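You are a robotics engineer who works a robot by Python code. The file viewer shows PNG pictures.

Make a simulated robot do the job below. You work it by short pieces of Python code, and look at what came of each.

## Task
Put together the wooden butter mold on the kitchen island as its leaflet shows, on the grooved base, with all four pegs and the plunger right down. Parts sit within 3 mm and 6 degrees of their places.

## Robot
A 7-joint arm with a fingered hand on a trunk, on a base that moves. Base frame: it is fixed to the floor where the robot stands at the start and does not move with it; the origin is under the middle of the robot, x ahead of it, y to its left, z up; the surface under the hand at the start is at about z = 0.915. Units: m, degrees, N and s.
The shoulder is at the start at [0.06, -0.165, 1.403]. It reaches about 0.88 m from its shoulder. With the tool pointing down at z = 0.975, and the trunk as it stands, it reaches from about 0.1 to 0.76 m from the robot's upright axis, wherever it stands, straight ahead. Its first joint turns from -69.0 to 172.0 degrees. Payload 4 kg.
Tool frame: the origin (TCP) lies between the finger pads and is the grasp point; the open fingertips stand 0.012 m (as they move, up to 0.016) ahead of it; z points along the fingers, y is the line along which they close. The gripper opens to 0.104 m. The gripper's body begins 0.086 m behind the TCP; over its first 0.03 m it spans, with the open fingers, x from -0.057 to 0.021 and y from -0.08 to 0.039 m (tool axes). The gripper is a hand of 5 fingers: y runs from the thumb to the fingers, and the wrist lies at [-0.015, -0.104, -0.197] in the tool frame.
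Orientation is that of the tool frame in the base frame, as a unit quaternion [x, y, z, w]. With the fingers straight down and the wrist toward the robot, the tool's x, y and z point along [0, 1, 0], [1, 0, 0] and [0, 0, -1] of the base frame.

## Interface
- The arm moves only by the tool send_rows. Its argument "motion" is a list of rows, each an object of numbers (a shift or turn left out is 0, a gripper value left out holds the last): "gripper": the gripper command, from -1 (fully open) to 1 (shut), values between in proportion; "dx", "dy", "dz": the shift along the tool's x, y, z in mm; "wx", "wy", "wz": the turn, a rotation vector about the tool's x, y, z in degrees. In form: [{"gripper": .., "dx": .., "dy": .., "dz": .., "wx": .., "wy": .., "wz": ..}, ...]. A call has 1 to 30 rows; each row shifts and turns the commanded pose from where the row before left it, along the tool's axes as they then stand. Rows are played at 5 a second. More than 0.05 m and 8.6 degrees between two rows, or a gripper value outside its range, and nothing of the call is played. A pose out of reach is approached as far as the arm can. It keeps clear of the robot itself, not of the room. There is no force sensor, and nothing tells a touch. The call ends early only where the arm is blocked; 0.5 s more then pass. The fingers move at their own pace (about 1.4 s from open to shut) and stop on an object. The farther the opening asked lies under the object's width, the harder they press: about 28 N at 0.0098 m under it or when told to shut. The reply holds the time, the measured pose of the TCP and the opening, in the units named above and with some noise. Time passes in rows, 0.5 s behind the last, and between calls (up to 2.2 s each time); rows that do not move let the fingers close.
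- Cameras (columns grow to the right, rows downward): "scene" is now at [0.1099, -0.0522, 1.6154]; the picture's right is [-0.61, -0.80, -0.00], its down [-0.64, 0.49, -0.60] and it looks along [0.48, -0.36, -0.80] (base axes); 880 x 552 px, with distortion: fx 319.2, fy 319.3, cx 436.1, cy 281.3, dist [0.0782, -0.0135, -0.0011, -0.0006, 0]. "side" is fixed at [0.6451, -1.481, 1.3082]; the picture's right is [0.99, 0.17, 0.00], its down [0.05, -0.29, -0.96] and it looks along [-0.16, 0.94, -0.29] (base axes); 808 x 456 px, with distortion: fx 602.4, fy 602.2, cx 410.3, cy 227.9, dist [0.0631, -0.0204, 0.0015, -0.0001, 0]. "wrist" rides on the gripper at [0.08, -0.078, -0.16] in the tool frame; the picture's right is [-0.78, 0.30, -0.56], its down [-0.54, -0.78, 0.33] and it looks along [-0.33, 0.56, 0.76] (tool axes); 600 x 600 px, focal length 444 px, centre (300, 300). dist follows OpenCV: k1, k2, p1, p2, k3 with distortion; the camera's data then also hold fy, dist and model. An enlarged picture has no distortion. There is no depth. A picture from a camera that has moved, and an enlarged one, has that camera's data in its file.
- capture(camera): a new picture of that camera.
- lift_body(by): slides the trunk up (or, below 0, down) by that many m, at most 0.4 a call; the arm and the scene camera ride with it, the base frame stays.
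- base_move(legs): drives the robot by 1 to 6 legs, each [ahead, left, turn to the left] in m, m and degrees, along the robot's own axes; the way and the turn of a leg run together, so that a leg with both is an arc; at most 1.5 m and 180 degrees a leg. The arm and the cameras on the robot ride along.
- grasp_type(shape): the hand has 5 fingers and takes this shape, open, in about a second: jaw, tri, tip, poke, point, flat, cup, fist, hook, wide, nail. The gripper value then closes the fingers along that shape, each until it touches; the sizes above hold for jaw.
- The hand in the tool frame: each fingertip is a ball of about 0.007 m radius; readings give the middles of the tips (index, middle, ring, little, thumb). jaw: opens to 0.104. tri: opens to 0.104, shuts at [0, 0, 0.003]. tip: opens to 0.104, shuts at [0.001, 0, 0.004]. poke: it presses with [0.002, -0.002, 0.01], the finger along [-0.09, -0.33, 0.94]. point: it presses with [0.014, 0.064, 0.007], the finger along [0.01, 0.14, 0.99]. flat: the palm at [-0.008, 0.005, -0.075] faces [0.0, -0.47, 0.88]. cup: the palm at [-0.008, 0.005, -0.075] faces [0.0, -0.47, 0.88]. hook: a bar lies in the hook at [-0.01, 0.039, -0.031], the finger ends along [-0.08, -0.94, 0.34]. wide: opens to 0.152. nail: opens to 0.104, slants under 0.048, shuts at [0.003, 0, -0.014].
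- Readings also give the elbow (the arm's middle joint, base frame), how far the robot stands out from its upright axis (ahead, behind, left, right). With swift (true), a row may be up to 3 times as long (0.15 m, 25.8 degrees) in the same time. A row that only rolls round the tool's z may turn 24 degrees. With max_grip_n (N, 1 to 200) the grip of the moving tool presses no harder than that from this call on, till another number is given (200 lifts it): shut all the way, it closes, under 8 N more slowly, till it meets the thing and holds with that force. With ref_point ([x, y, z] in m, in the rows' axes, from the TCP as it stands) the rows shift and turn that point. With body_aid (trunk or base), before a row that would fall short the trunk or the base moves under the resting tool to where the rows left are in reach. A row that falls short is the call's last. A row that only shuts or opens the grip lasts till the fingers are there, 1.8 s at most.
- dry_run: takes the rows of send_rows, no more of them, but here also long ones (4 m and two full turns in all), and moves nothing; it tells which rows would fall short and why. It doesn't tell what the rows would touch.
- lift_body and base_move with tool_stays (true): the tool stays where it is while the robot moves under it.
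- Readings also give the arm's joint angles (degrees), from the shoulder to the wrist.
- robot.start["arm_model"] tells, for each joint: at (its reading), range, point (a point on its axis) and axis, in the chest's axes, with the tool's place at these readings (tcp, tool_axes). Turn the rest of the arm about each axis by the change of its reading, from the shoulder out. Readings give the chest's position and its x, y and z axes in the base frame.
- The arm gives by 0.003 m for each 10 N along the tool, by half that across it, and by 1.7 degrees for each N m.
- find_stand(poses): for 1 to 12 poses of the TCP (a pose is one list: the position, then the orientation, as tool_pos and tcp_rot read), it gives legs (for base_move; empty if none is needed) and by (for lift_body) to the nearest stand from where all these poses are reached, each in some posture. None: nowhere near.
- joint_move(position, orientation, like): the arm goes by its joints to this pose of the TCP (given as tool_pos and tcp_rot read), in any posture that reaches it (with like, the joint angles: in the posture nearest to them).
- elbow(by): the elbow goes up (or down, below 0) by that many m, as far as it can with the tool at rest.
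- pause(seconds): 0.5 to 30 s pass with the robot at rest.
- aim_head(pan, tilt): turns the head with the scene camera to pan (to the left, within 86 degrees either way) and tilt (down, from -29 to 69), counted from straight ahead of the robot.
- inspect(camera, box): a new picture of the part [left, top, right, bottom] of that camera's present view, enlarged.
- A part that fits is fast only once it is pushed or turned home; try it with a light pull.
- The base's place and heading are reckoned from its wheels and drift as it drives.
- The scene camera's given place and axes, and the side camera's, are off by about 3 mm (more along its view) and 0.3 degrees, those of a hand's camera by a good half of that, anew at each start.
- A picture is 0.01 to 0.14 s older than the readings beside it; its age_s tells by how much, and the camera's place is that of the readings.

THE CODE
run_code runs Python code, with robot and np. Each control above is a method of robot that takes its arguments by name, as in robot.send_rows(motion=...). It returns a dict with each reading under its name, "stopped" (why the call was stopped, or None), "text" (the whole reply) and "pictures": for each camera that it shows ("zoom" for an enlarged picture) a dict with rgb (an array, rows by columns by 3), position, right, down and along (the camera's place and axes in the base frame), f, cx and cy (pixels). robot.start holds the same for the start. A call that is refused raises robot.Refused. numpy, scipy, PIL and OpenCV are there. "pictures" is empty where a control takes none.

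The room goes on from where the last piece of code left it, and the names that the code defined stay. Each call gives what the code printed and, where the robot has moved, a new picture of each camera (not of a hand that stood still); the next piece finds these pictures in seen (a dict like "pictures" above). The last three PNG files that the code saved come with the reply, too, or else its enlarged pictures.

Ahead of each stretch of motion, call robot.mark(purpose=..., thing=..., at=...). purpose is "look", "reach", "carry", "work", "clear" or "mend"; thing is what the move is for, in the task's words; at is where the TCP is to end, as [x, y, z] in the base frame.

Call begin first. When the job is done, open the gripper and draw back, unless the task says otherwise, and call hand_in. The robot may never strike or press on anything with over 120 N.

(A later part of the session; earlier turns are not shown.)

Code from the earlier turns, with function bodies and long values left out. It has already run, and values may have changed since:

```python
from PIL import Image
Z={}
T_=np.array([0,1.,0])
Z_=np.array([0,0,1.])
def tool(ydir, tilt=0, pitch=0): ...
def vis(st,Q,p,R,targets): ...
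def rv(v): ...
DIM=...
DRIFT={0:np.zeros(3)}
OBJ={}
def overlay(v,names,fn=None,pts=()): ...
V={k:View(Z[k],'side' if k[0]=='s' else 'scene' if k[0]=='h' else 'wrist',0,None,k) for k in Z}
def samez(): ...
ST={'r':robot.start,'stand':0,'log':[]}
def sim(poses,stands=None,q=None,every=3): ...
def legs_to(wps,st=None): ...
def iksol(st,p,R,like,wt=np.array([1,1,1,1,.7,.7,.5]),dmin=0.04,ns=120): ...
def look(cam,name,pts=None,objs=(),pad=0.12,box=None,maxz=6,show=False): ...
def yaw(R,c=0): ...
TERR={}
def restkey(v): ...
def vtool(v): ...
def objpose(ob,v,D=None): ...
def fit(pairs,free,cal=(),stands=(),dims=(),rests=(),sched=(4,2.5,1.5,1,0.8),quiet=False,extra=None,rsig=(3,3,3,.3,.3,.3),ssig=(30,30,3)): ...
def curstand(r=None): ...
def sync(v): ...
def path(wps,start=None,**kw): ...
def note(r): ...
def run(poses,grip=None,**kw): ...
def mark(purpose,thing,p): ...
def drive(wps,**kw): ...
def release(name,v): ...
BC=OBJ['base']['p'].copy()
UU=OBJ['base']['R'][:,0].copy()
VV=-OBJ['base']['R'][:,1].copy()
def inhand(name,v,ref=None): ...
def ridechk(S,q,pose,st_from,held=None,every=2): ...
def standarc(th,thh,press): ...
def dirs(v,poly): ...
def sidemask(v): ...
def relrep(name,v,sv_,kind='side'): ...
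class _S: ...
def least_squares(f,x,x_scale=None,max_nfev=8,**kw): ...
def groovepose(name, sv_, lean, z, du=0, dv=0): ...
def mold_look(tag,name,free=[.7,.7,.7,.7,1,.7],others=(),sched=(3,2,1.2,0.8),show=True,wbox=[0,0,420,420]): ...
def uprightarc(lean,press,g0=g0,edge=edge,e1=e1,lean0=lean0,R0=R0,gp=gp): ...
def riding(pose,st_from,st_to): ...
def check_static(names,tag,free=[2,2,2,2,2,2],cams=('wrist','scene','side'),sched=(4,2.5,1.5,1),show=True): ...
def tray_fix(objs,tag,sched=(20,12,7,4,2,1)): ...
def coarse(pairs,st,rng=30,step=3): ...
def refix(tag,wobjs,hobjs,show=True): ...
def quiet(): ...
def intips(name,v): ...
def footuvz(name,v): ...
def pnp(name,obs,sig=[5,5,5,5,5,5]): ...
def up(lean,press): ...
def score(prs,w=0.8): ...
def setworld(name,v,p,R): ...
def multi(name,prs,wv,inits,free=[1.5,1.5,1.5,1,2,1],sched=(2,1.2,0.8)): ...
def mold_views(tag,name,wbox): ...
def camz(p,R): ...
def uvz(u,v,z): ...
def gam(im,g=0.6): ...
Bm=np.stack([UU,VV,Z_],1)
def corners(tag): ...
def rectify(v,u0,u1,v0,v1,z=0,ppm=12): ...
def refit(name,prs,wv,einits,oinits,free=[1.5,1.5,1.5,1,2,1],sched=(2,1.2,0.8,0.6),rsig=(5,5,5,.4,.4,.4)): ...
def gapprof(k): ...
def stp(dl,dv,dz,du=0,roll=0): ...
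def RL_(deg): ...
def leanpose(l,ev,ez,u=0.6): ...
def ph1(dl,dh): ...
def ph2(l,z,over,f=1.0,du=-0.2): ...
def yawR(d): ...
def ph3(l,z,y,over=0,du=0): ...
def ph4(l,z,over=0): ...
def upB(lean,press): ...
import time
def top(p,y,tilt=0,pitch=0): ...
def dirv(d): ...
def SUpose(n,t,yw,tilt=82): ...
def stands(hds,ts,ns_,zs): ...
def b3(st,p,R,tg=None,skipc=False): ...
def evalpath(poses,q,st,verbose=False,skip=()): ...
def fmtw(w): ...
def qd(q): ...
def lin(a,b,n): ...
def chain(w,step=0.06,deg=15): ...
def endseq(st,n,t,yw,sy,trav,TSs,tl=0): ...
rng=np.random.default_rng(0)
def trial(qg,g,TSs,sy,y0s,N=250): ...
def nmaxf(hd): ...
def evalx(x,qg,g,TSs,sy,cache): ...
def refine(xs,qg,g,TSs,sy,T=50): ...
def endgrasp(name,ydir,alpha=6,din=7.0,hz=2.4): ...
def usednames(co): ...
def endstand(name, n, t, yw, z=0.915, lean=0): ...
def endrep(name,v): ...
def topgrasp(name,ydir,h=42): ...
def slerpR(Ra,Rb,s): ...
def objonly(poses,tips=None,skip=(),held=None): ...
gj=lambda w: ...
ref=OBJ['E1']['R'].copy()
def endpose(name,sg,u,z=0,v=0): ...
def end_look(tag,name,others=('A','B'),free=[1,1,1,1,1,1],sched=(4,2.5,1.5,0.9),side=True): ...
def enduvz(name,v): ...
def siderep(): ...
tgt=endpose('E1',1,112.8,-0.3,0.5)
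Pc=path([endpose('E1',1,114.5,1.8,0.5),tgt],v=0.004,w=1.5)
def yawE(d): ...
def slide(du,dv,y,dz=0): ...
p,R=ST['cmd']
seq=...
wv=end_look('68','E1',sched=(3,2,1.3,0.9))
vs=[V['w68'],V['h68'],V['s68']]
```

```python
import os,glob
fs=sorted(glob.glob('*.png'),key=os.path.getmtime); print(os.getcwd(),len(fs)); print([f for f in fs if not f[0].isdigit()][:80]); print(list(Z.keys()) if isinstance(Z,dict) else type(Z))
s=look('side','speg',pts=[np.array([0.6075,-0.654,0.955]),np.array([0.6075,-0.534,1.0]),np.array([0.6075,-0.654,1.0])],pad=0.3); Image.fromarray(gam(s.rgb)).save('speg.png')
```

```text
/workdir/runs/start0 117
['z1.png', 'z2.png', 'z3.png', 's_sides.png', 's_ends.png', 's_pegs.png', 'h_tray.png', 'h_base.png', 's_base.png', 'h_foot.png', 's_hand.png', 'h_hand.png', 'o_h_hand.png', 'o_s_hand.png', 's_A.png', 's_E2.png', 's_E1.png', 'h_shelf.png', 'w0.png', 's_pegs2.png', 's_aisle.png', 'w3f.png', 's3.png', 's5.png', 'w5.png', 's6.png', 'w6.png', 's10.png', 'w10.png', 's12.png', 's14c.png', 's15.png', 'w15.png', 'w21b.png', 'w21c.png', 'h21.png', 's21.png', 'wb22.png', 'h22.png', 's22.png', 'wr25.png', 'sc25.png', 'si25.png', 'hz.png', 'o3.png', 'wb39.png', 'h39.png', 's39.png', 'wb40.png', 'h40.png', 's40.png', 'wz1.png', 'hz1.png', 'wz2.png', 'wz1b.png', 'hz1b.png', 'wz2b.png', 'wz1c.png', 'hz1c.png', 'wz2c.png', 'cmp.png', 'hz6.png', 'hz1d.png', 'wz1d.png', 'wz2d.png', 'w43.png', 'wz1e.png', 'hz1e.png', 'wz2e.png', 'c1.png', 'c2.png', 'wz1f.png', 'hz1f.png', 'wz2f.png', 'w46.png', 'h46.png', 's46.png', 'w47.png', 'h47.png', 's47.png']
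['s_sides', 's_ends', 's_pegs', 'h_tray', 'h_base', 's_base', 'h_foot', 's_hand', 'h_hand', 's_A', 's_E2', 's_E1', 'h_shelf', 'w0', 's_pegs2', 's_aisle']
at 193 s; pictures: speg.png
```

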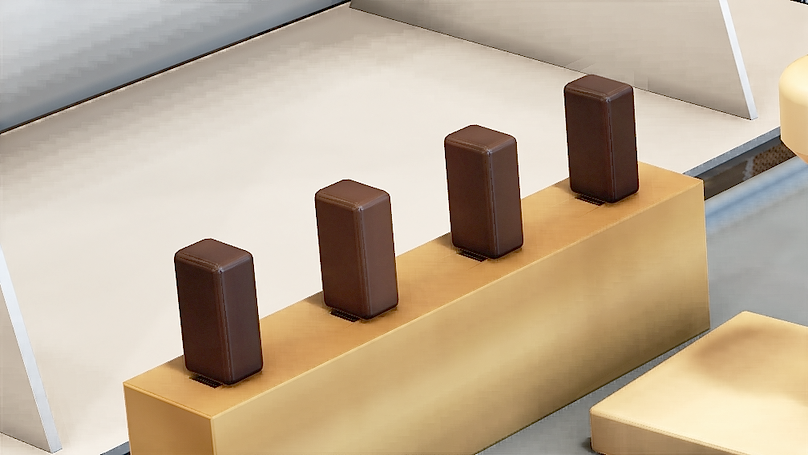

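View /workdir/runs/start0/z1.png

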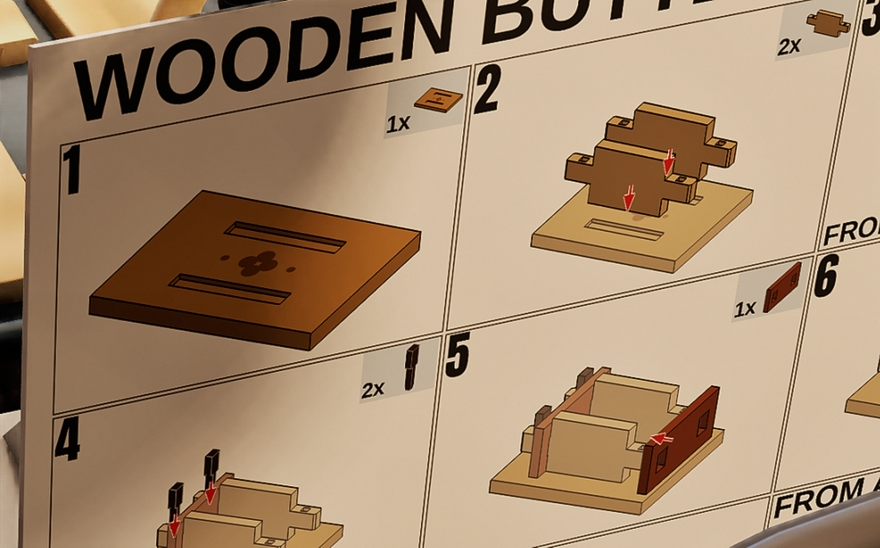

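View /workdir/runs/start0/z2.png

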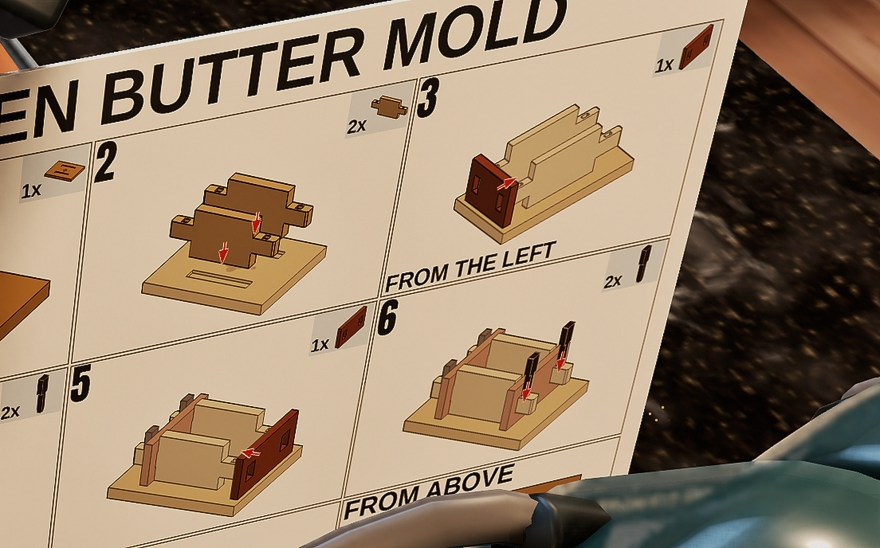

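View /workdir/runs/start0/z3.png

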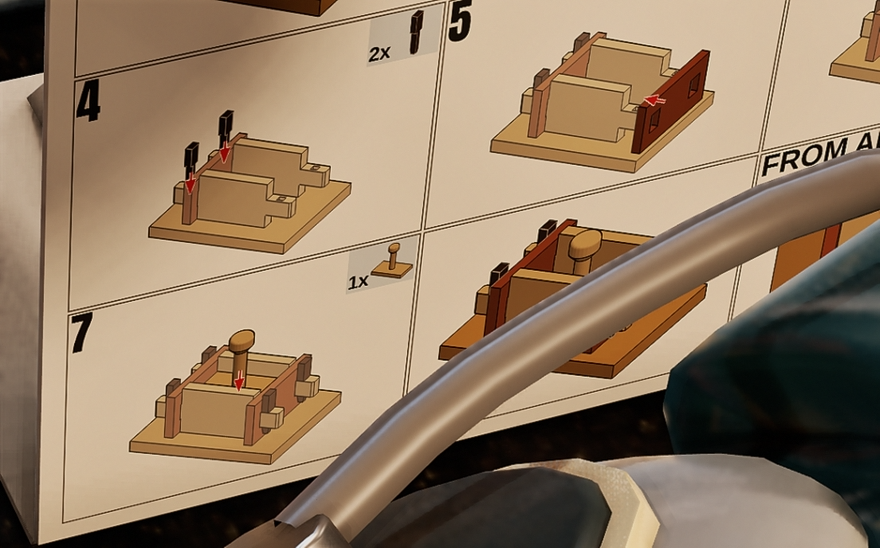

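```python
qcur=np.radians(ST['r']['joint angles']); stc=curstand(); pc,Rc_=ST['cmd']
PEGT=[-0.534,-0.574,-0.614,-0.654]
def pegeval(x,sg,ks,q_in=None,tilt=0):
    dn1,t1,h1,dn2,t2,h2,an,at_,ay=x
    s1=(nmaxf(h1)-dn1,t1,h1,1.403); s2=(nmaxf(h2)-dn2,t2,h2,1.403)
    trav=(np.array([0.6075+an,np.mean([PEGT[k] for k in ks])+at_,1.275]),tool(dirv(-90+ay),tilt))
    W=[];tr=0;Qk=[]
    if q_in is None:
        e=riding(trav,s1,stc); up=(pc+[0,0,0.06],Rc_); y0=np.degrees(np.arctan2(Rc_[1,1],Rc_[0,1])); y1=np.degrees(np.arctan2(e[1][1,1],e[1][0,1])); y1=y1-360 if y1>y0 else y1
        mid=((up[0]+e[0])/2+[0,0.04,0.03],tool(dirv((y0+y1)/2),tilt/2))
        qt,w,a,_=evalpath(chain([(pc,Rc_),up,mid,e]),qcur,stc); W.append(w); tr+=a/4
    else: qt=iksol(s1,*trav,q_in)
    if W and W[0]['e']>0.002: return (-1-W[0]['e'],)
    Qk.append(qd(qt)); vv_=0.1
    for k in ks:
        g=top([0.6075,PEGT[k],0.984],-T_,tilt); q,w,a,_=evalpath(chain([trav,(g[0]+[0.01,0,0.15],g[1]),g]),qt,s1); W.append(w); tr+=a
        if w['e']>0.002: return (-1-w['e'],)
    Qk.append(qd(q))
    for s in (-1,1):
        g=top(uvz(sg*81,s*40,78),-UU,tilt); q,w,a,_=evalpath(chain([riding(trav,s1,s2),(g[0]+[0,0.02,0.12],g[1]),g]),qt,s2); W.append(w); tr+=a
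        if w['e']>0.002: return (-1-w['e'],)
        vv_=min(vv_,vis(s2,q[None],*g,[uvz(sg*81,s*40,50)])[0]); Qk.append(qd(q))
    m=dict((k,min(w[k] for w in W)) for k in W[0]); q4=min(a[3] for a in Qk)
    sc=min(m['jm']/300,m['arm']+0.035,m['selfc'],m['hand']+0.04,vv_+0.04,(q4-12)/500)
    return (sc-tr/12000,sc,tr,np.round(s1,3),np.round(s2,3),np.round([an,at_,ay],2),m,vv_,Qk,np.array(x))
PLO=np.array([0,-0.65,-10,0,0.25,-20,-0.06,-0.05,-25]);PHI=np.array([0.1,0.0,90,0.12,0.75,90,0.05,0.12,50])
def opt(f,LO_,HI_,N0,T,keep=4,xs=()):
    t0=time.time(); pop=[f(x) for x in list(xs)+[LO_+(HI_-LO_)*rng.random(len(LO_)) for _ in range(N0)]]; pop=sorted([a for a in pop if len(a)>1],key=lambda a:-a[0])[:keep]
    while time.time()-t0<T and pop:
        i=rng.integers(len(pop)); x=np.clip(pop[i][-1]+rng.normal(size=len(LO_))*(HI_-LO_)*rng.choice([0.05,0.12])*(rng.random(len(LO_))<0.5),LO_,HI_); a=f(x)
        if a[0]>pop[i][0]: pop[i]=a
    return sorted(pop,key=lambda a:-a[0])
popK=opt(lambda x:pegeval(x,1,[0,1]),PLO,PHI,200,85)
for a in popK: print('%.3f trav %d'%(a[1],a[2]),a[3],a[4],a[5],fmtw(a[6]),'vis %.2f'%a[7],*a[8])
quiet()
```

```text
0.042 trav 242 [-0.068 -0.265 56.013  1.403] [ 0.063  0.506 86.656  1.403] [ 0.02 -0.   -0.39] e 0.000 arm 0.017 jm 12.450 selfc 0.200 hand 0.023 vis 0.00 [  1 131 -59  79 112 -68 110] [-13  98 -54  71  90 -53 133] [  15  112 -111   93  126  -40  151] [  25  106 -123   73  138  -48  133]
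at 193 s; pictures: none.png
```

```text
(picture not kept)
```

```python
def pegevalL(x,ks=(0,1),sg=1):
    dn1,t1,h1,dn2,t2,h2,an,at_,ay,tilt=x
    s1=(nmaxf(h1)-dn1,t1,h1,1.403); s2=(nmaxf(h2)-dn2,t2,h2,1.403)
    trav=(np.array([0.6075+an,np.mean([PEGT[k] for k in ks])+at_,1.275]),tool(dirv(90+ay),tilt))
    W=[];tr=0;Qk=[]
    e=riding(trav,s1,stc); up=(pc+[0,0,0.06],Rc_)
    qt,w,a,_=evalpath(chain([(pc,Rc_),up,e]),qcur,stc); W.append(w); tr+=a/2
    if w['e']>0.002: return (-1-w['e'],)
    Qk.append(qd(qt)); vv_=0.1
    for k in ks:
        g=top([0.6075,PEGT[k],0.984],T_,tilt); q,w,a,_=evalpath(chain([trav,(g[0]+[0.04,0,0.12],g[1]),(g[0]+[0,0,0.036],g[1]),g]),qt,s1); W.append(w); tr+=a
        if w['e']>0.002: return (-1-w['e'],)
    Qk.append(qd(q))
    for s in (-1,1):
        g=top(uvz(sg*81,s*40,82),UU,tilt); q,w,a,_=evalpath(chain([riding(trav,s1,s2),(g[0]+[0,0.02,0.12],g[1]),g]),qt,s2); W.append(w); tr+=a
        if w['e']>0.002: return (-1-w['e'],)
        vv_=min(vv_,vis(s2,q[None],*g,[uvz(sg*81,s*40,50)])[0]); Qk.append(qd(q))
    m=dict((k,min(w[k] for w in W)) for k in W[0]); q4=min(a[3] for a in Qk)
    sc=min(m['jm']/300,m['arm']+0.02,m['selfc'],m['hand']+0.025,vv_+0.04,(q4-12)/500)
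    return (sc-tr/12000+tilt/4000,sc,tr,np.round(s1,3),np.round(s2,3),np.round([an,at_,ay,tilt],2),m,vv_,Qk,np.array(x))
LLO=np.array([0,-0.65,20,0,0.35,10,-0.02,-0.05,-45,-18]);LHI=np.array([0.12,-0.1,90,0.12,0.75,70,0.08,0.14,15,-6])
popK=opt(pegevalL,LLO,LHI,80,75,xs=[[0.03,-0.45,80,0.03,0.56,47,0.05,0.08,-15,-12],[0.03,-0.35,60,0.03,0.6,40,0.04,0.08,-10,-12]])
for a in popK: print('%.3f trav %d'%(a[1],a[2]),a[3],a[4],a[5],fmtw(a[6]),'vis %.2f'%a[7],*a[8])
quiet()
```

```text
0.065 trav 257 [-0.032 -0.501 61.424  1.403] [ 0.012  0.35  58.292  1.403] [  0.06   0.05  12.22 -13.66] e 0.000 arm 0.061 jm 20.690 selfc 0.231 hand 0.040 vis 0.03 [-28 123 -43  49  19  93  78] [-28  94 -41  59  10  61  67] [-20 106 -46  85  29  34  74] [-45 101 -21  62  20  48  84]
0.062 trav 223 [-0.021 -0.464 57.399  1.403] [ 0.002  0.35  59.721  1.403] [  0.08   0.05  -4.26 -12.62] e 0.000 arm 0.063 jm 19.081 selfc 0.226 hand 0.037 vis 0.02 [-24 126 -49  56  26  82  84] [-32  95 -36  60   8  61  65] [-20 107 -48  84  33  35  71] [-44 100 -24  60  21  49  83]
at 193 s; pictures: none.png
```

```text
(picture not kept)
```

```python
release('E1',wv); sync(wv); p0,R0_=ST['cmd']; stc=curstand(); qcur=np.radians(ST['r']['joint angles'])
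KST=(-0.025,-0.46,58,1.403); KT=-13
ktrav=(np.array([0.67,-0.49,1.275]),tool(dirv(88),KT)); e=riding(ktrav,KST,stc)
Pw=path([(p0+[0,0,0.045],R0_),e],v=0.045,w=7); qT=sim(Pw,every=3); objonly(Pw[1:])
BK=[(-0.33,0.27,54),(-0.31,-0.27,58),KST[:3]]; L,S=legs_to(BK); print(L); ridechk(S,qT,e,stc,every=3)
mark('clear','end board',e[0])
r=run([(p0,R0_)],gj(0.027))
r=run(Pw,gj(0.03))
vs=check_static(['E1','A','B'],'69',free=[1,1,.5,.7,.7,.7])
```

```text
sync [0.6654 0.3227 0.9826] terr [ 0.86 -0.65  0.37  0.01  0.21  0.11]
0 [0.665 0.323 1.001] [-23  92 -36  53   7  53  68] e0.000 arm 0.071 shelfU hand 0.067 shelfU [0.4  0.27 1.4 ]
3 [0.664 0.332 1.117] [-22 113 -54  64  30  61  63] e0.000 arm 0.127 shelfU hand 0.123 shelfU [0.41 0.31 1.51]
6 [0.659 0.372 1.233] [-22 126 -54  63  29  75  75] e0.000 arm 0.201 jar hand 0.197 jar [0.4  0.35 1.57]
8 [0.656 0.392 1.274] [-24 129 -52  60  28  82  80] e0.000 arm 0.235 jar hand 0.231 jar [0.4  0.37 1.58]
E122 E163 B103 B141 B180 B219 B248 B262
[[-0.4214, 0.0544, 7.45], [-0.4366, -0.3186, 4.0], [-0.0101, -0.3424, 0.0]]
arm jar215 jar168 frame124 frame92 frame39 frame126 leaflet228 leaflet220 leaflet232 leaflet266
0:jar211 1:jar193 2:jar177 3:jar164 4:jar155 5:frame139 6:frame120 7:frame103 8:frame93 9:frame88 10:frame56 11:frame37 12:frame35 13:frame41 14:frame41 15:frame46 16:frame77 17:frame119 18:shelfU141 19:leaflet131 20:leaflet108 21:leaflet91 22:leaflet80 23:leaflet77 24:leaflet83 25:leaflet92 26:leaflet107 27:leaflet127 28:leaflet149 29:leaflet173
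foot 0.306
t 194.4 stop None tcp [0.6652 0.3222 0.9827] err mm [-0.2 -0.5  0.1] deg [-0.04  0.02  0.02] w 0.0278
   q [-20.9, 89.2, -34.9, 52.3, 2.9, 51.7, 68.8] arm 0.074 shelfU elbow [0.395 0.262 1.381] stand [-0.019  0.559 46.547  1.402]
t 196.7 stop None tcp [0.6547 0.3925 1.2761] err mm [-1.5  0.8  2.3] deg [-0.29 -0.36 -0.25] w 0.0306
   q [-20.3, 129.8, -52.0, 63.8, 26.2, 79.7, 80.8] arm 0.239 jar elbow [0.395 0.362 1.588] stand [-0.019  0.559 46.547  1.4  ]
E1 uvz [66.5  0.9 35.3] X [ 0.  1. -0.] Z [-0.002  0.     1.   ]
A uvz [-0.6 40.3 35.2] X [ 1.     0.007 -0.001] Z [0.001 0.001 1.   ]
B uvz [ -0.6 -39.9  34.8] X [1.    0.006 0.002] Z [-0.002  0.004  1.   ]
at 197 s; pictures: scene, wrist, side, wr69.png, sc69.png, si69.png
```

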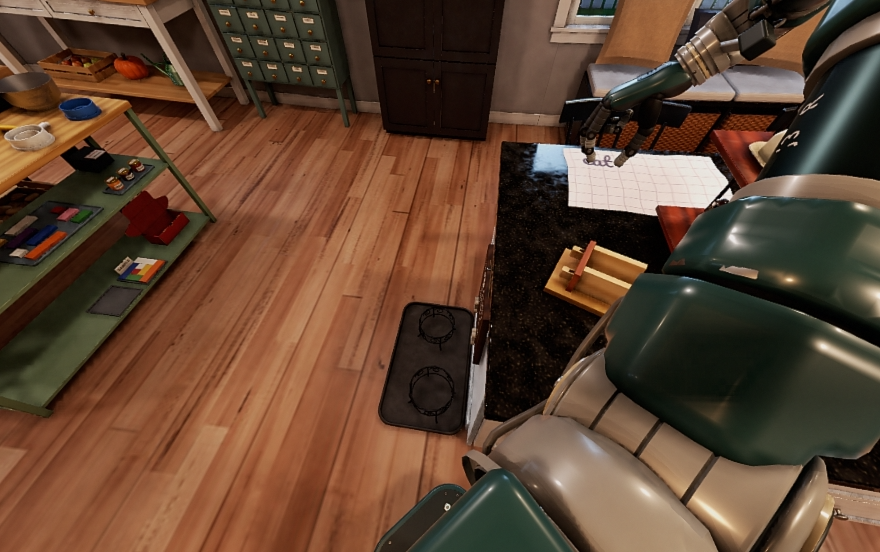

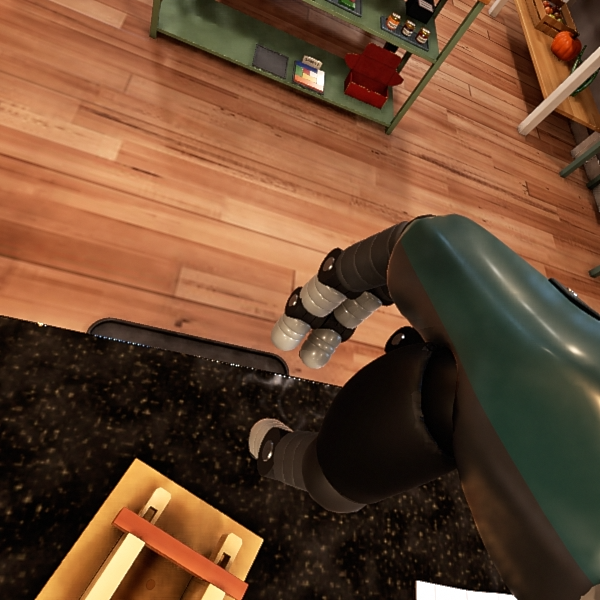

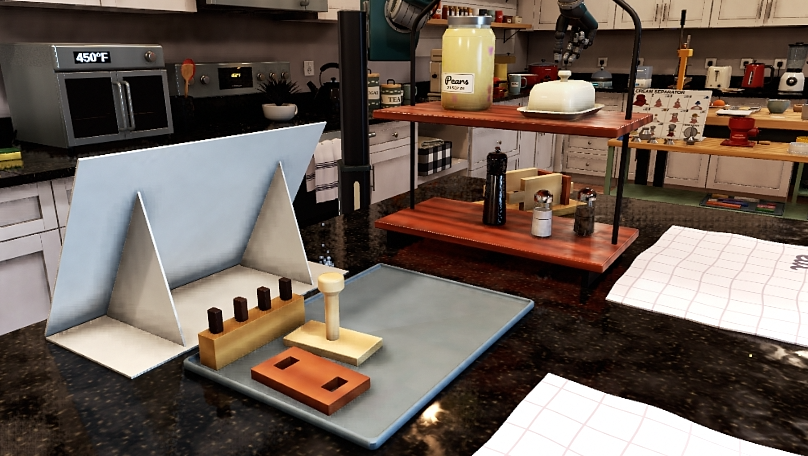

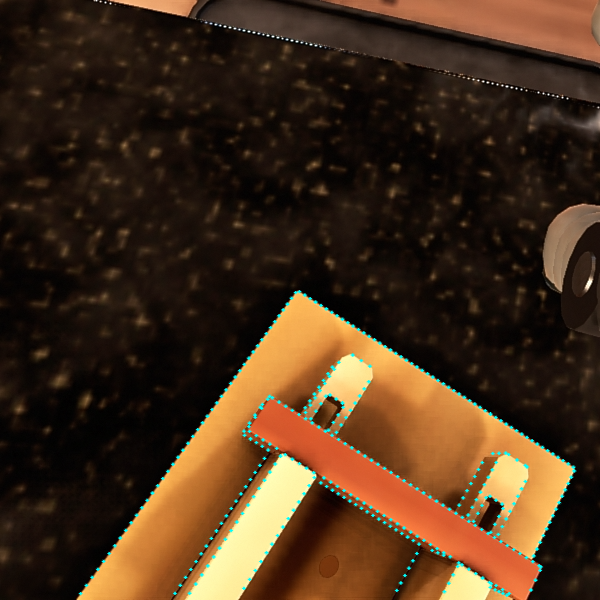

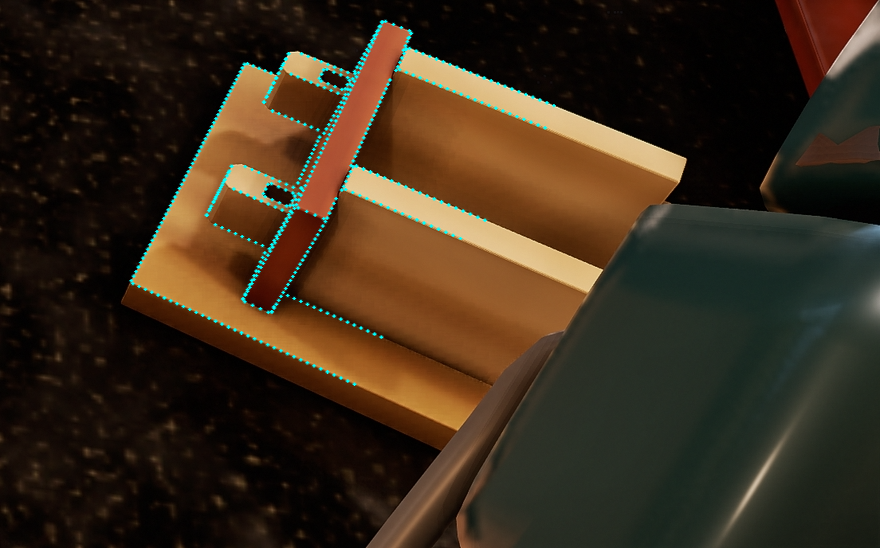

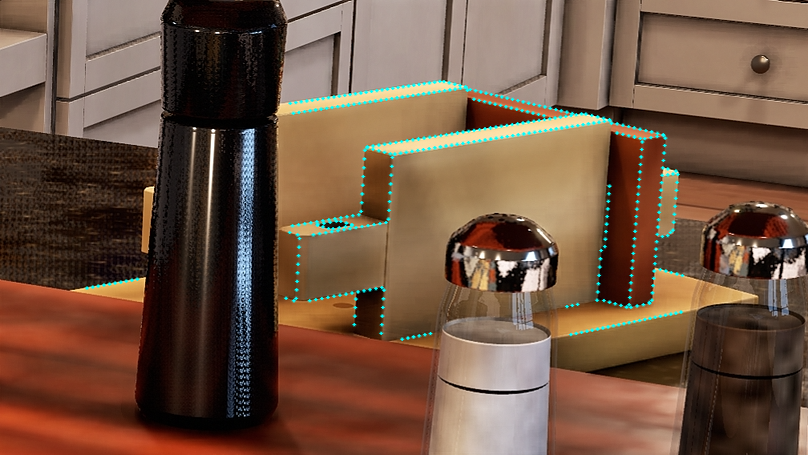

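```python
BK=[(-0.37,0.27,54),(-0.35,-0.27,58),KST[:3]]; L,S=legs_to(BK); ridechk(S,np.radians(ST['r']['joint angles']),ST['cmd'],curstand(),every=3)
mark('reach','peg',[0.6075,-0.534,0.985])
r=drive(BK)
r=robot.grasp_type(shape='tip'); note(r); print((np.array(r['fingertips'])*1e3).round(1).tolist())
hv=look('scene','h70',objs=['base','P'],pad=0.3); sv=look('side','s70',box=[150,0,450,169],show=True)
wv=look('wrist','w70',show=True); overlay(wv,['P','k0','k1','E2'],'w70.png')
```

```text
arm jar220 jar180 frame134 frame128 frame84 frame149 leaflet247 leaflet228 leaflet229 leaflet261
0:jar211 1:jar193 2:jar179 3:jar168 4:frame159 5:frame139 6:frame123 7:frame113 8:frame110 9:frame114 10:frame87 11:frame72 12:frame70 13:frame81 14:frame81 15:frame83 16:frame104 17:frame138 18:shelfU165 19:leaflet167 20:leaflet137 21:leaflet111 22:leaflet91 23:leaflet79 24:leaflet78 25:leaflet85 26:leaflet99 27:leaflet120 28:leaflet144 29:leaflet171
foot 0.306
legs [[-0.4468, 0.0853, 7.43], [-0.4366, -0.3186, 4.0], [0.0111, -0.3763, 0.0]]
t 205.8 stop None tcp [ 0.6752 -0.465   1.2753] err mm [0. 0. 0.] deg [0. 0. 0.] w 0.0306
   q [-20.9, 129.9, -52.0, 63.8, 26.8, 80.0, 80.3] arm 0.300 leaflet elbow [ 0.431 -0.548  1.59 ] stand [-0.018 -0.448 59.172  1.402]
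t 206.7 stop None tcp [ 0.6752 -0.4656  1.2739] err mm [ 0.1 -0.6 -1.4] deg [0.06 0.08 0.1 ] w 0.0955
   q [-21.0, 129.8, -51.9, 63.6, 26.8, 80.1, 80.3] arm 0.300 leaflet elbow [ 0.431 -0.548  1.589] stand [-0.018 -0.448 59.172  1.402]
[[1.4, 55.0, 4.2], [-8.0, -4.0, -43.1], [-24.8, -6.3, -55.4], [-35.4, -8.5, -61.6], [0.7, -58.6, 1.7]]
at 207 s; pictures: scene, wrist, side, s70.png, w70.png
```

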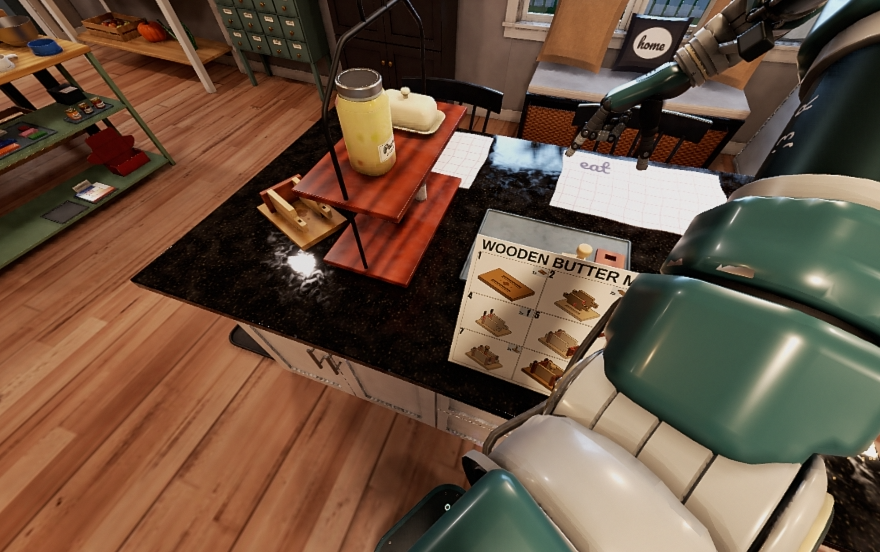

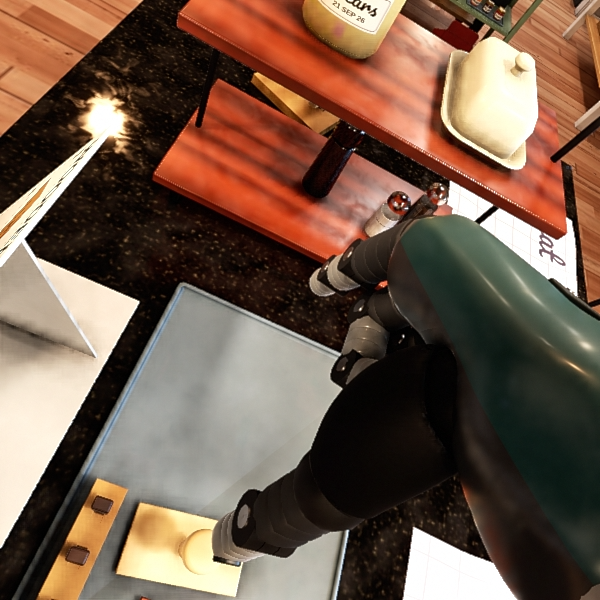

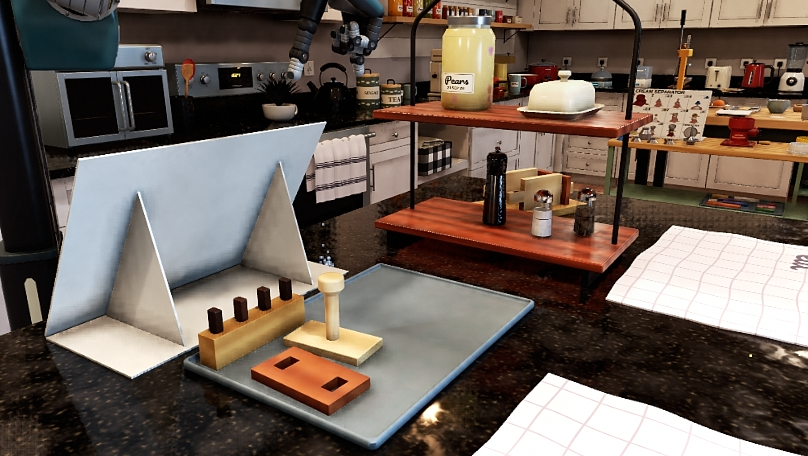

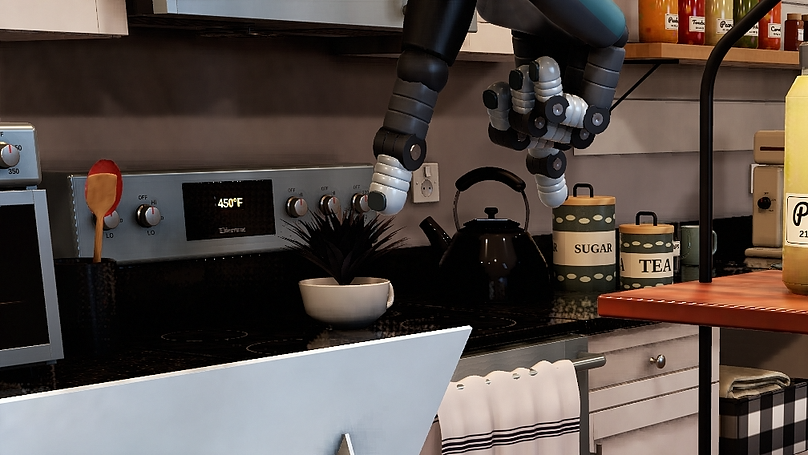

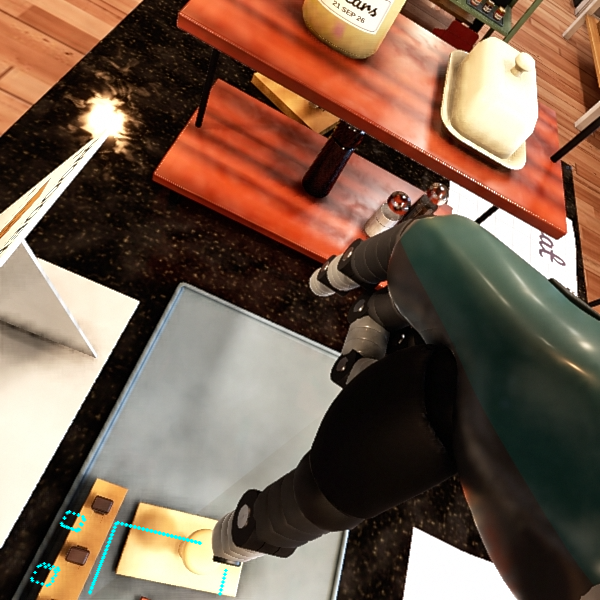

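```python
def refix2(tag,wobjs,hobjs,rng_=48,show=True):
    wv=look('wrist','w'+tag,objs=wobjs,pad=0.9); prs=[(wv,o) for o in wobjs]
    if hobjs: hv=look('scene','h'+tag,objs=hobjs,pad=0.5); prs+=[(hv,o) for o in hobjs]
    D0=DRIFT[ST['stand']].copy()
    coarse(prs[:len(wobjs)],ST['stand'],rng=rng_); fit(prs[:len(wobjs)],{},stands=[ST['stand']],sched=(5,3,2),ssig=(5,5,0.7),quiet=True)
    fit(prs,{},stands=[ST['stand']],rests=[wv],sched=(8,5,3,2,1) if hobjs else (3,2,1),ssig=(5,5,0.7),rsig=(2,2,2,.2,.2,.2)); sync(wv); print('drift change',(DRIFT[ST['stand']]-D0).round(2),np.round(curstand(),3))
    if show:
        overlay(wv,wobjs,'o1.png')
        if hobjs: overlay(hv,hobjs,'o2.png')
    return wv
wv=refix2('71',['P','k0','k1'],['base','B'])
```

```text
w71/P:81,0.25 w71/k0:8,0.39 w71/k1:10,0.64 h71/base:151,0.16 h71/B:123,0.38
sync [ 0.6642 -0.4894  1.2741] terr [-1.6  -0.01  0.12 -0.01  0.14 -0.15]
drift change [ -9.01 -11.89  -0.98] [-0.027 -0.46  58.188  1.402]
at 209 s; pictures: o1.png, o2.png
```

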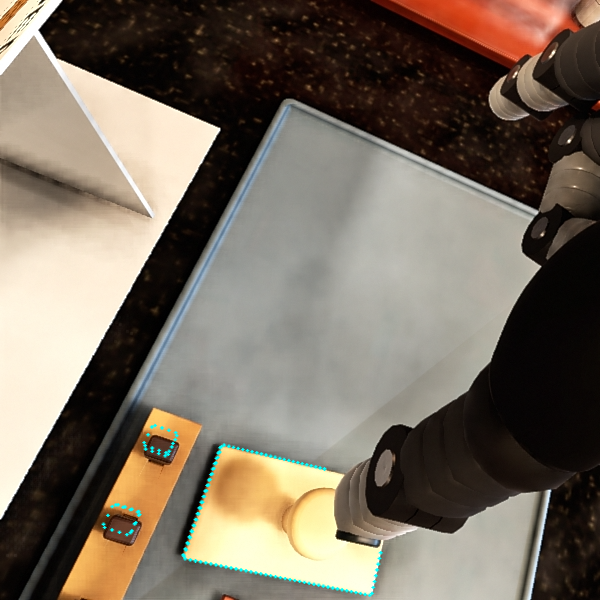

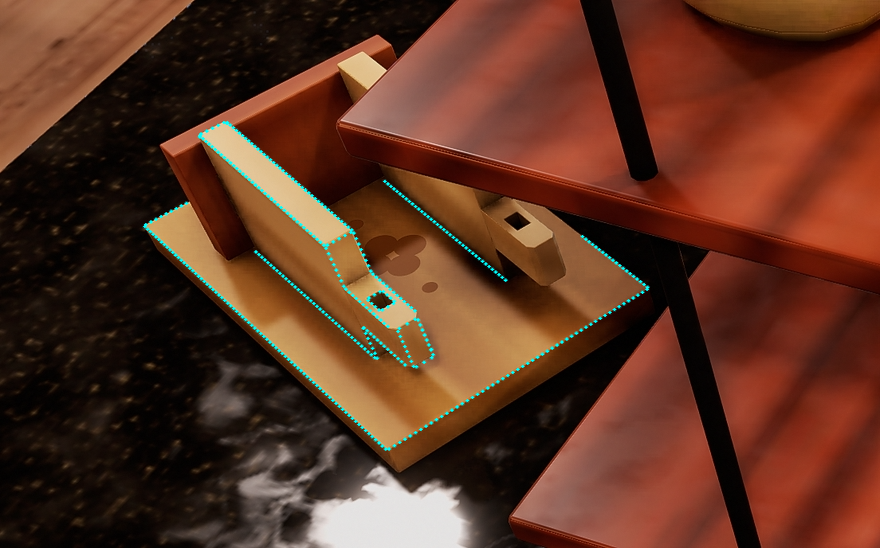

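```python
ks=['k0','k1','k2','k3']
sv=look('side','s72',objs=ks,pad=0.3); wz=look('wrist','w72',objs=['k0','k1'],pad=0.8)
for k in ks: OBJ[k]['p']=OBJ[k]['p']+[0.0005,-0.005,0]
print(fit([(sv,k) for k in ks]+[(wz,'k0'),(wz,'k1')],{k:[2,2 if k in('k0','k1') else 0.7,0.7,0,0,3] for k in ks},dims=['kX','kY','kH'],sched=(2.5,1.5,1,0.7)).round(2))
for k in ks: print(k,OBJ[k]['p'].round(4),yaw(OBJ[k]['R']))
print({k:DIM[k] for k in ('kX','kY','kH')})
sv.rgb=gam(sv.rgb); overlay(sv,ks,'o1.png'); overlay(wz,ks,'o2.png')
```

```text
s72/k0:30,0.09 s72/k1:34,0.19 s72/k2:35,0.11 s72/k3:37,0.10 w72/k0:26,0.13 w72/k1:24,0.10
[0.19 0.16 0.4  1.46 0.19 0.13 0.42 1.38 0.75 0.58 0.48 2.53 0.78 0.56 0.48 2.45 0.09 0.13 0.36]
k0 [ 0.6105 -0.5382  0.963 ] 89.97869390478927
k1 [ 0.6105 -0.5782  0.963 ] 90.2105013311079
k2 [ 0.611  -0.6185  0.9631] 90.14010330007696
k3 [ 0.6111 -0.6584  0.9632] 90.31270980831997
{'kX': np.float64(5.419662612175568), 'kY': np.float64(7.781620529307308), 'kH': np.float64(31.15091543376541)}
at 212 s; pictures: o1.png, o2.png
```

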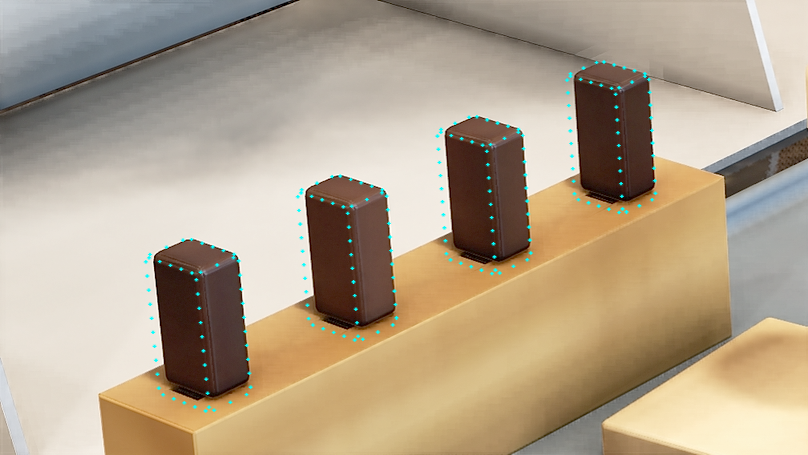

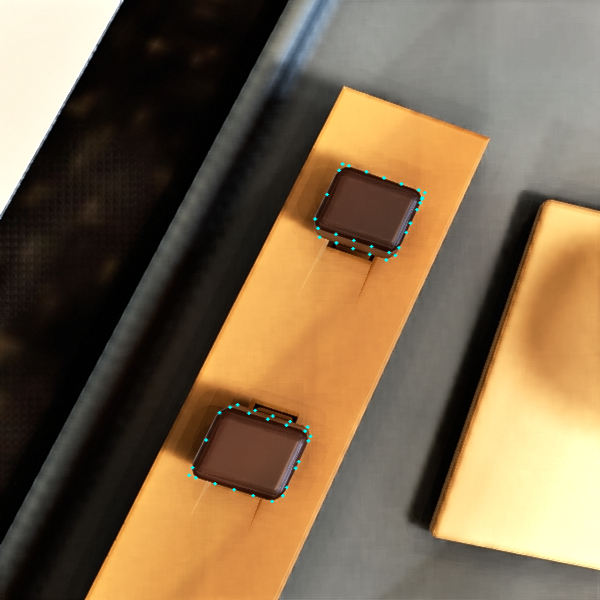

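```python
DIM['kY']=7.3;DIM['kX']=5.6;DIM['kH']=29.0
for k in ks: OBJ[k]['p']=OBJ[k]['p']+[0.0005,0,0.002]
TIPC=np.array([0.001,0,0.0035])
def peggrasp(k,sy=1,tilt=KT,dep=6.5):
    o=OBJ[k]; y=o['R'][:,0]*np.sign(o['R'][1,0])*sy; R=tool(y,tilt); return o['p']+[0,0,(DIM['kH']-dep)/1e3]-R@TIPC,R
g=peggrasp('k0'); pre=(g[0]+[0,0,0.028],g[1])
Pk=path([(g[0]+[0.03,0.005,0.16],g[1]),pre],v=0.045,w=7)
T30=[[0.001,0.021,0.004],[-0.008,-0.004,-0.043],[-0.025,-0.006,-0.055],[-0.035,-0.0085,-0.062],[0.0007,-0.022,0.003]]
sim(Pk+[g],every=3); m=objonly(Pk+[g],T30); w_=evalpath(Pk+[g],np.radians(ST['r']['joint angles']),curstand())[1]; print(fmtw(w_))
assert w_['hand']>0.025 and w_['arm']>0.03 and w_['e']<0.001 and m>0.004
mark('reach','peg',g[0])
r=run(Pk,[gj(a) for a in np.interp(np.arange(len(Pk)),[0,len(Pk)-3],[0.085,0.028])]); print((np.array(r['fingertips'])*1e3).round(1).tolist())
wv=look('wrist','w73',objs=['k0','k1'],pad=0.5); wp=look('wrist','wp73',objs=['P']); sv=look('side','s73',objs=ks,pad=0.3)
fit([(wv,'k0'),(wv,'k1'),(wp,'P')],{},rests=[wv],sched=(4,2.5,1.5,1),rsig=(4,4,4,.4,.4,.4))
fit([(wv,'k0'),(wv,'k1'),(wp,'P')]+[(sv,k) for k in ks],{k:[1,1,1,0,0,2] for k in ks},dims=['kX','kY','kH'],rests=[wv],sched=(1.5,1,0.7),rsig=(4,4,4,.4,.4,.4))
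for k in ks: print(k,OBJ[k]['p'].round(4),yaw(OBJ[k]['R']))
print({k:DIM[k] for k in ('kX','kY','kH')},TERR[restkey(wv)].round(2))
sv.rgb=gam(sv.rgb); wv.rgb=gam(wv.rgb); overlay(sv,ks,'o1.png'); overlay(wv,ks,'o2.png')
```

```text
0 [ 0.662 -0.498  1.257] [-21 127 -53  63  26  80  79] e0.000 arm 0.279 leaflet hand 0.189 leaflet [ 0.43 -0.57  1.58]
3 [ 0.642 -0.534  1.146] [-24 117 -52  65  24  72  69] e0.000 arm 0.187 leaflet hand 0.126 leaflet [ 0.44 -0.6   1.52]
6 [ 0.616 -0.538  1.033] [-32 104 -41  65  18  62  65] e0.000 arm 0.105 leaflet hand 0.056 leaflet [ 0.45 -0.63  1.45]
8 [ 0.613 -0.538  0.991] [-39  96 -26  61   6  60  70] e0.000 arm 0.079 leaflet hand 0.043 leaflet [ 0.45 -0.65  1.41]
P226 P194 P157 P121 P88 k060 k131 k118 k14
e 0.000 arm 0.079 jm 19.633 selfc 0.228 hand 0.043
Traceback (most recent call last):
  File "code144", line 11, in <module>
    assert w_['hand']>0.025 and w_['arm']>0.03 and w_['e']<0.001 and m>0.004
           ^^^^^^^^^^^^^^^^^^^^^^^^^^^^^^^^^^^^^^^^^^^^^^^^^^^^^^^^^^^^^^^^^
AssertionError
at 212 s; pictures: none, as the robot has not moved
```

```python
mark('reach','peg',g[0])
r=run(Pk,[gj(a) for a in np.interp(np.arange(len(Pk)),[0,len(Pk)-3],[0.075,0.023])]); print((np.array(r['fingertips'])*1e3).round(1).tolist())
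wv=look('wrist','w73',objs=['k0','k1'],pad=0.5); wp=look('wrist','wp73',objs=['P']); sv=look('side','s73',objs=ks,pad=0.3)
fit([(wv,'k0'),(wv,'k1'),(wp,'P')],{},rests=[wv],sched=(4,2.5,1.5,1),rsig=(4,4,4,.4,.4,.4))
fit([(wv,'k0'),(wv,'k1'),(wp,'P')]+[(sv,k) for k in ks],{k:[1,1,1,0,0,2] for k in ks},dims=['kX','kY','kH'],rests=[wv],sched=(1.5,1,0.7),rsig=(4,4,4,.4,.4,.4))
for k in ks: print(k,OBJ[k]['p'].round(4),yaw(OBJ[k]['R']))
print({k:DIM[k] for k in ('kX','kY','kH')},TERR[restkey(wv)].round(2))
sv.rgb=gam(sv.rgb); wv.rgb=gam(wv.rgb); overlay(sv,ks,'o1.png'); overlay(wv,ks,'o2.png')
```

```text
t 214.2 stop None tcp [ 0.6129 -0.5385  1.0177] err mm [ 0.2 -0.3 -1. ] deg [-0.11  0.07 -0.16] w 0.023
   q [-33.0, 102.4, -37.9, 64.9, 14.9, 60.0, 66.1] arm 0.096 leaflet elbow [ 0.454 -0.634  1.444] stand [-0.027 -0.46  58.188  1.401]
[[0.7, 18.8, 4.3], [-8.8, -4.1, -46.3], [-24.8, -6.3, -55.4], [-35.4, -8.5, -61.6], [0.1, -19.1, 2.9]]
w73/k0:32,0.52 w73/k1:40,0.29 wp73/P:84,0.14
w73/k0:32,0.13 w73/k1:36,0.14 wp73/P:82,0.10 s73/k0:42,0.11 s73/k1:48,0.08 s73/k2:48,0.05 s73/k3:48,0.05
k0 [ 0.611  -0.5378  0.9645] 89.9848648672209
k1 [ 0.6112 -0.5778  0.9647] 90.21621414134198
k2 [ 0.6118 -0.6182  0.965 ] 90.21194772973406
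k3 [ 0.6118 -0.6581  0.9651] 90.35743223633338
{'kX': np.float64(4.855544474555017), 'kY': np.float64(7.336361229800103), 'kH': np.float64(29.708118730884046)} [-1.01  1.2  -1.51 -0.31  0.3  -0.21]
at 214 s; pictures: scene, wrist, side, o1.png, o2.png
```

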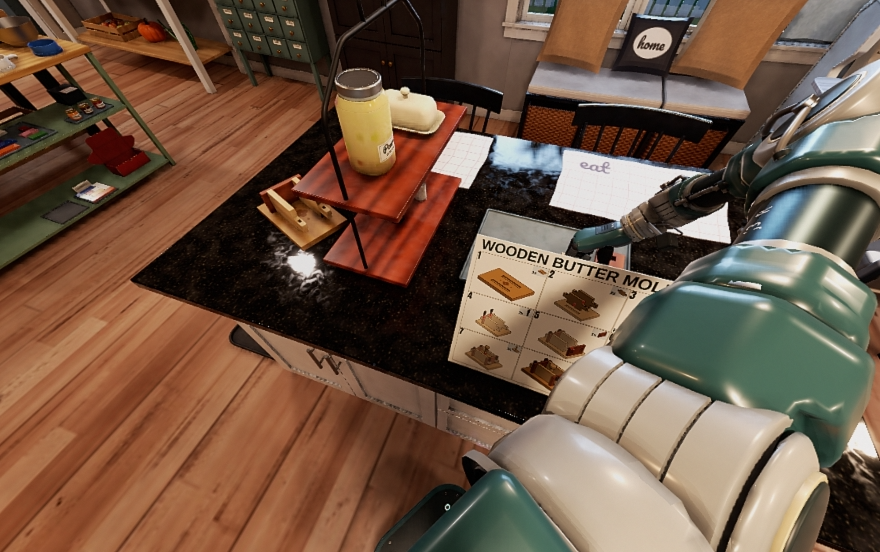

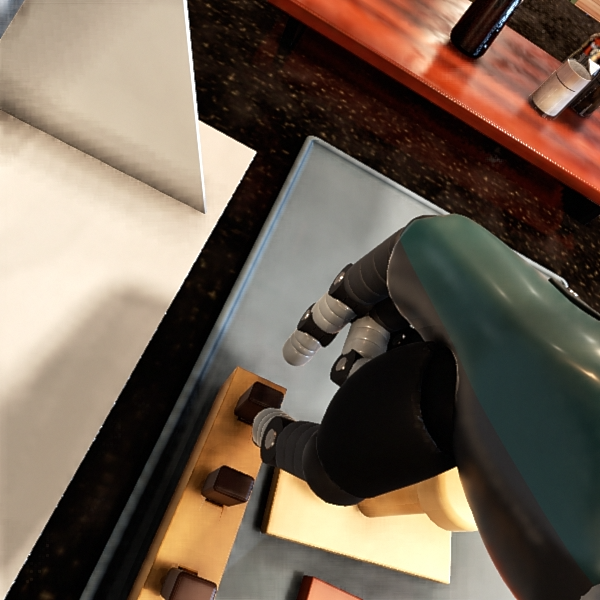

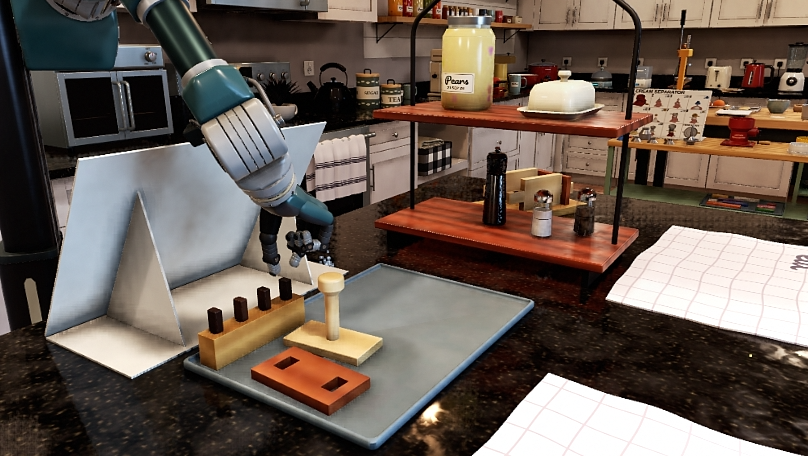

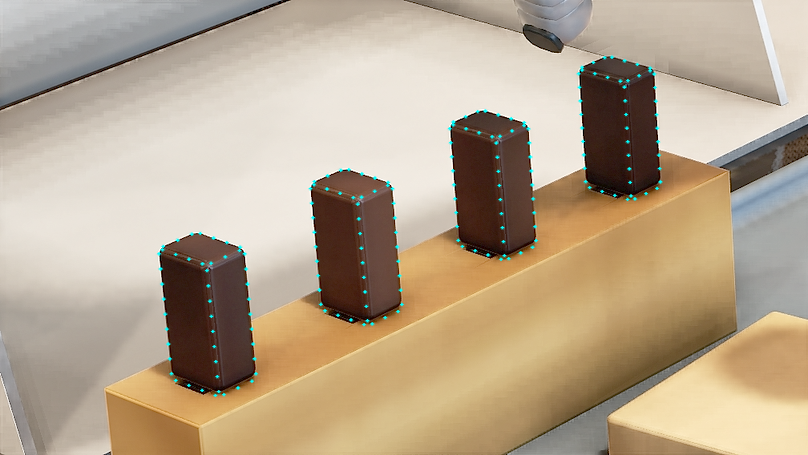

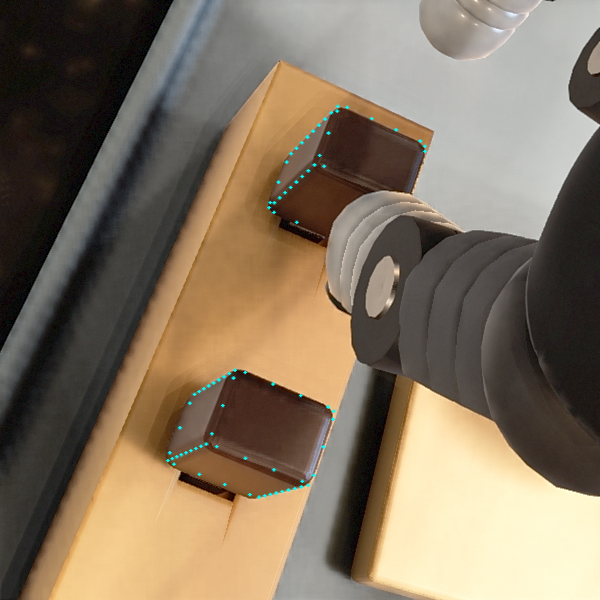

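```python
sync(wv); TIPC=np.array([0.0005,0,0.0036]); g=peggrasp('k0')
r=run(path([g],v=0.012,w=3))
def peg_at_block(tag,k,nb):
    wv=look('wrist','w'+tag,objs=[k]+nb[:1],pad=0.5); wp=look('wrist','wp'+tag,objs=['P'])
    fit([(wv,k),(wp,'P')]+[(wv,a) for a in nb],{},rests=[wv],sched=(2.5,1.5,1),rsig=(4,4,4,.4,.4,.4))
    tp,tR=vtool(wv); o=OBJ[k]; print('true-cmd',((tp-ST['cmd'][0])*1e3).round(1),'tips in peg',((tp+np.array(ST['r']['fingertips'])[[0,4]]@tR.T-o['p'])@o['R']*1e3).round(1).tolist())
    sv=look('side','s'+tag,objs=[k],pad=2); sv.rgb=gam(sv.rgb); wv.rgb=gam(wv.rgb); overlay(sv,[k]+nb,'o1.png',pts=[tp+tR@np.array(ST['r']['fingertips'][i]) for i in (0,4)]); overlay(wv,[k]+nb,'o2.png'); return wv
wv=peg_at_block('74','k0',['k1','k2'])
```

```text
sync [ 0.6143 -0.5373  1.016 ] terr [-1.01  1.2  -1.51 -0.31  0.3  -0.21]
t 215.5 stop None tcp [ 0.6144 -0.5367  0.9911] err mm [ 2.1  1.1 -0. ] deg [-0.36 -0.11  0.22] w 0.023
   q [-36.3, 96.8, -29.3, 62.0, 7.0, 58.9, 68.7] arm 0.081 leaflet elbow [ 0.45  -0.648  1.415] stand [-0.027 -0.46  58.188  1.401]
w74/k0:34,0.35 wp74/P:65,0.13 w74/k1:40,0.09
true-cmd [ 1.4  0.4 -1.7] tips in peg [[19.1, -1.0, 20.8], [-18.7, -2.1, 22.3]]
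at 215 s; pictures: scene, wrist, side, o1.png, o2.png
```

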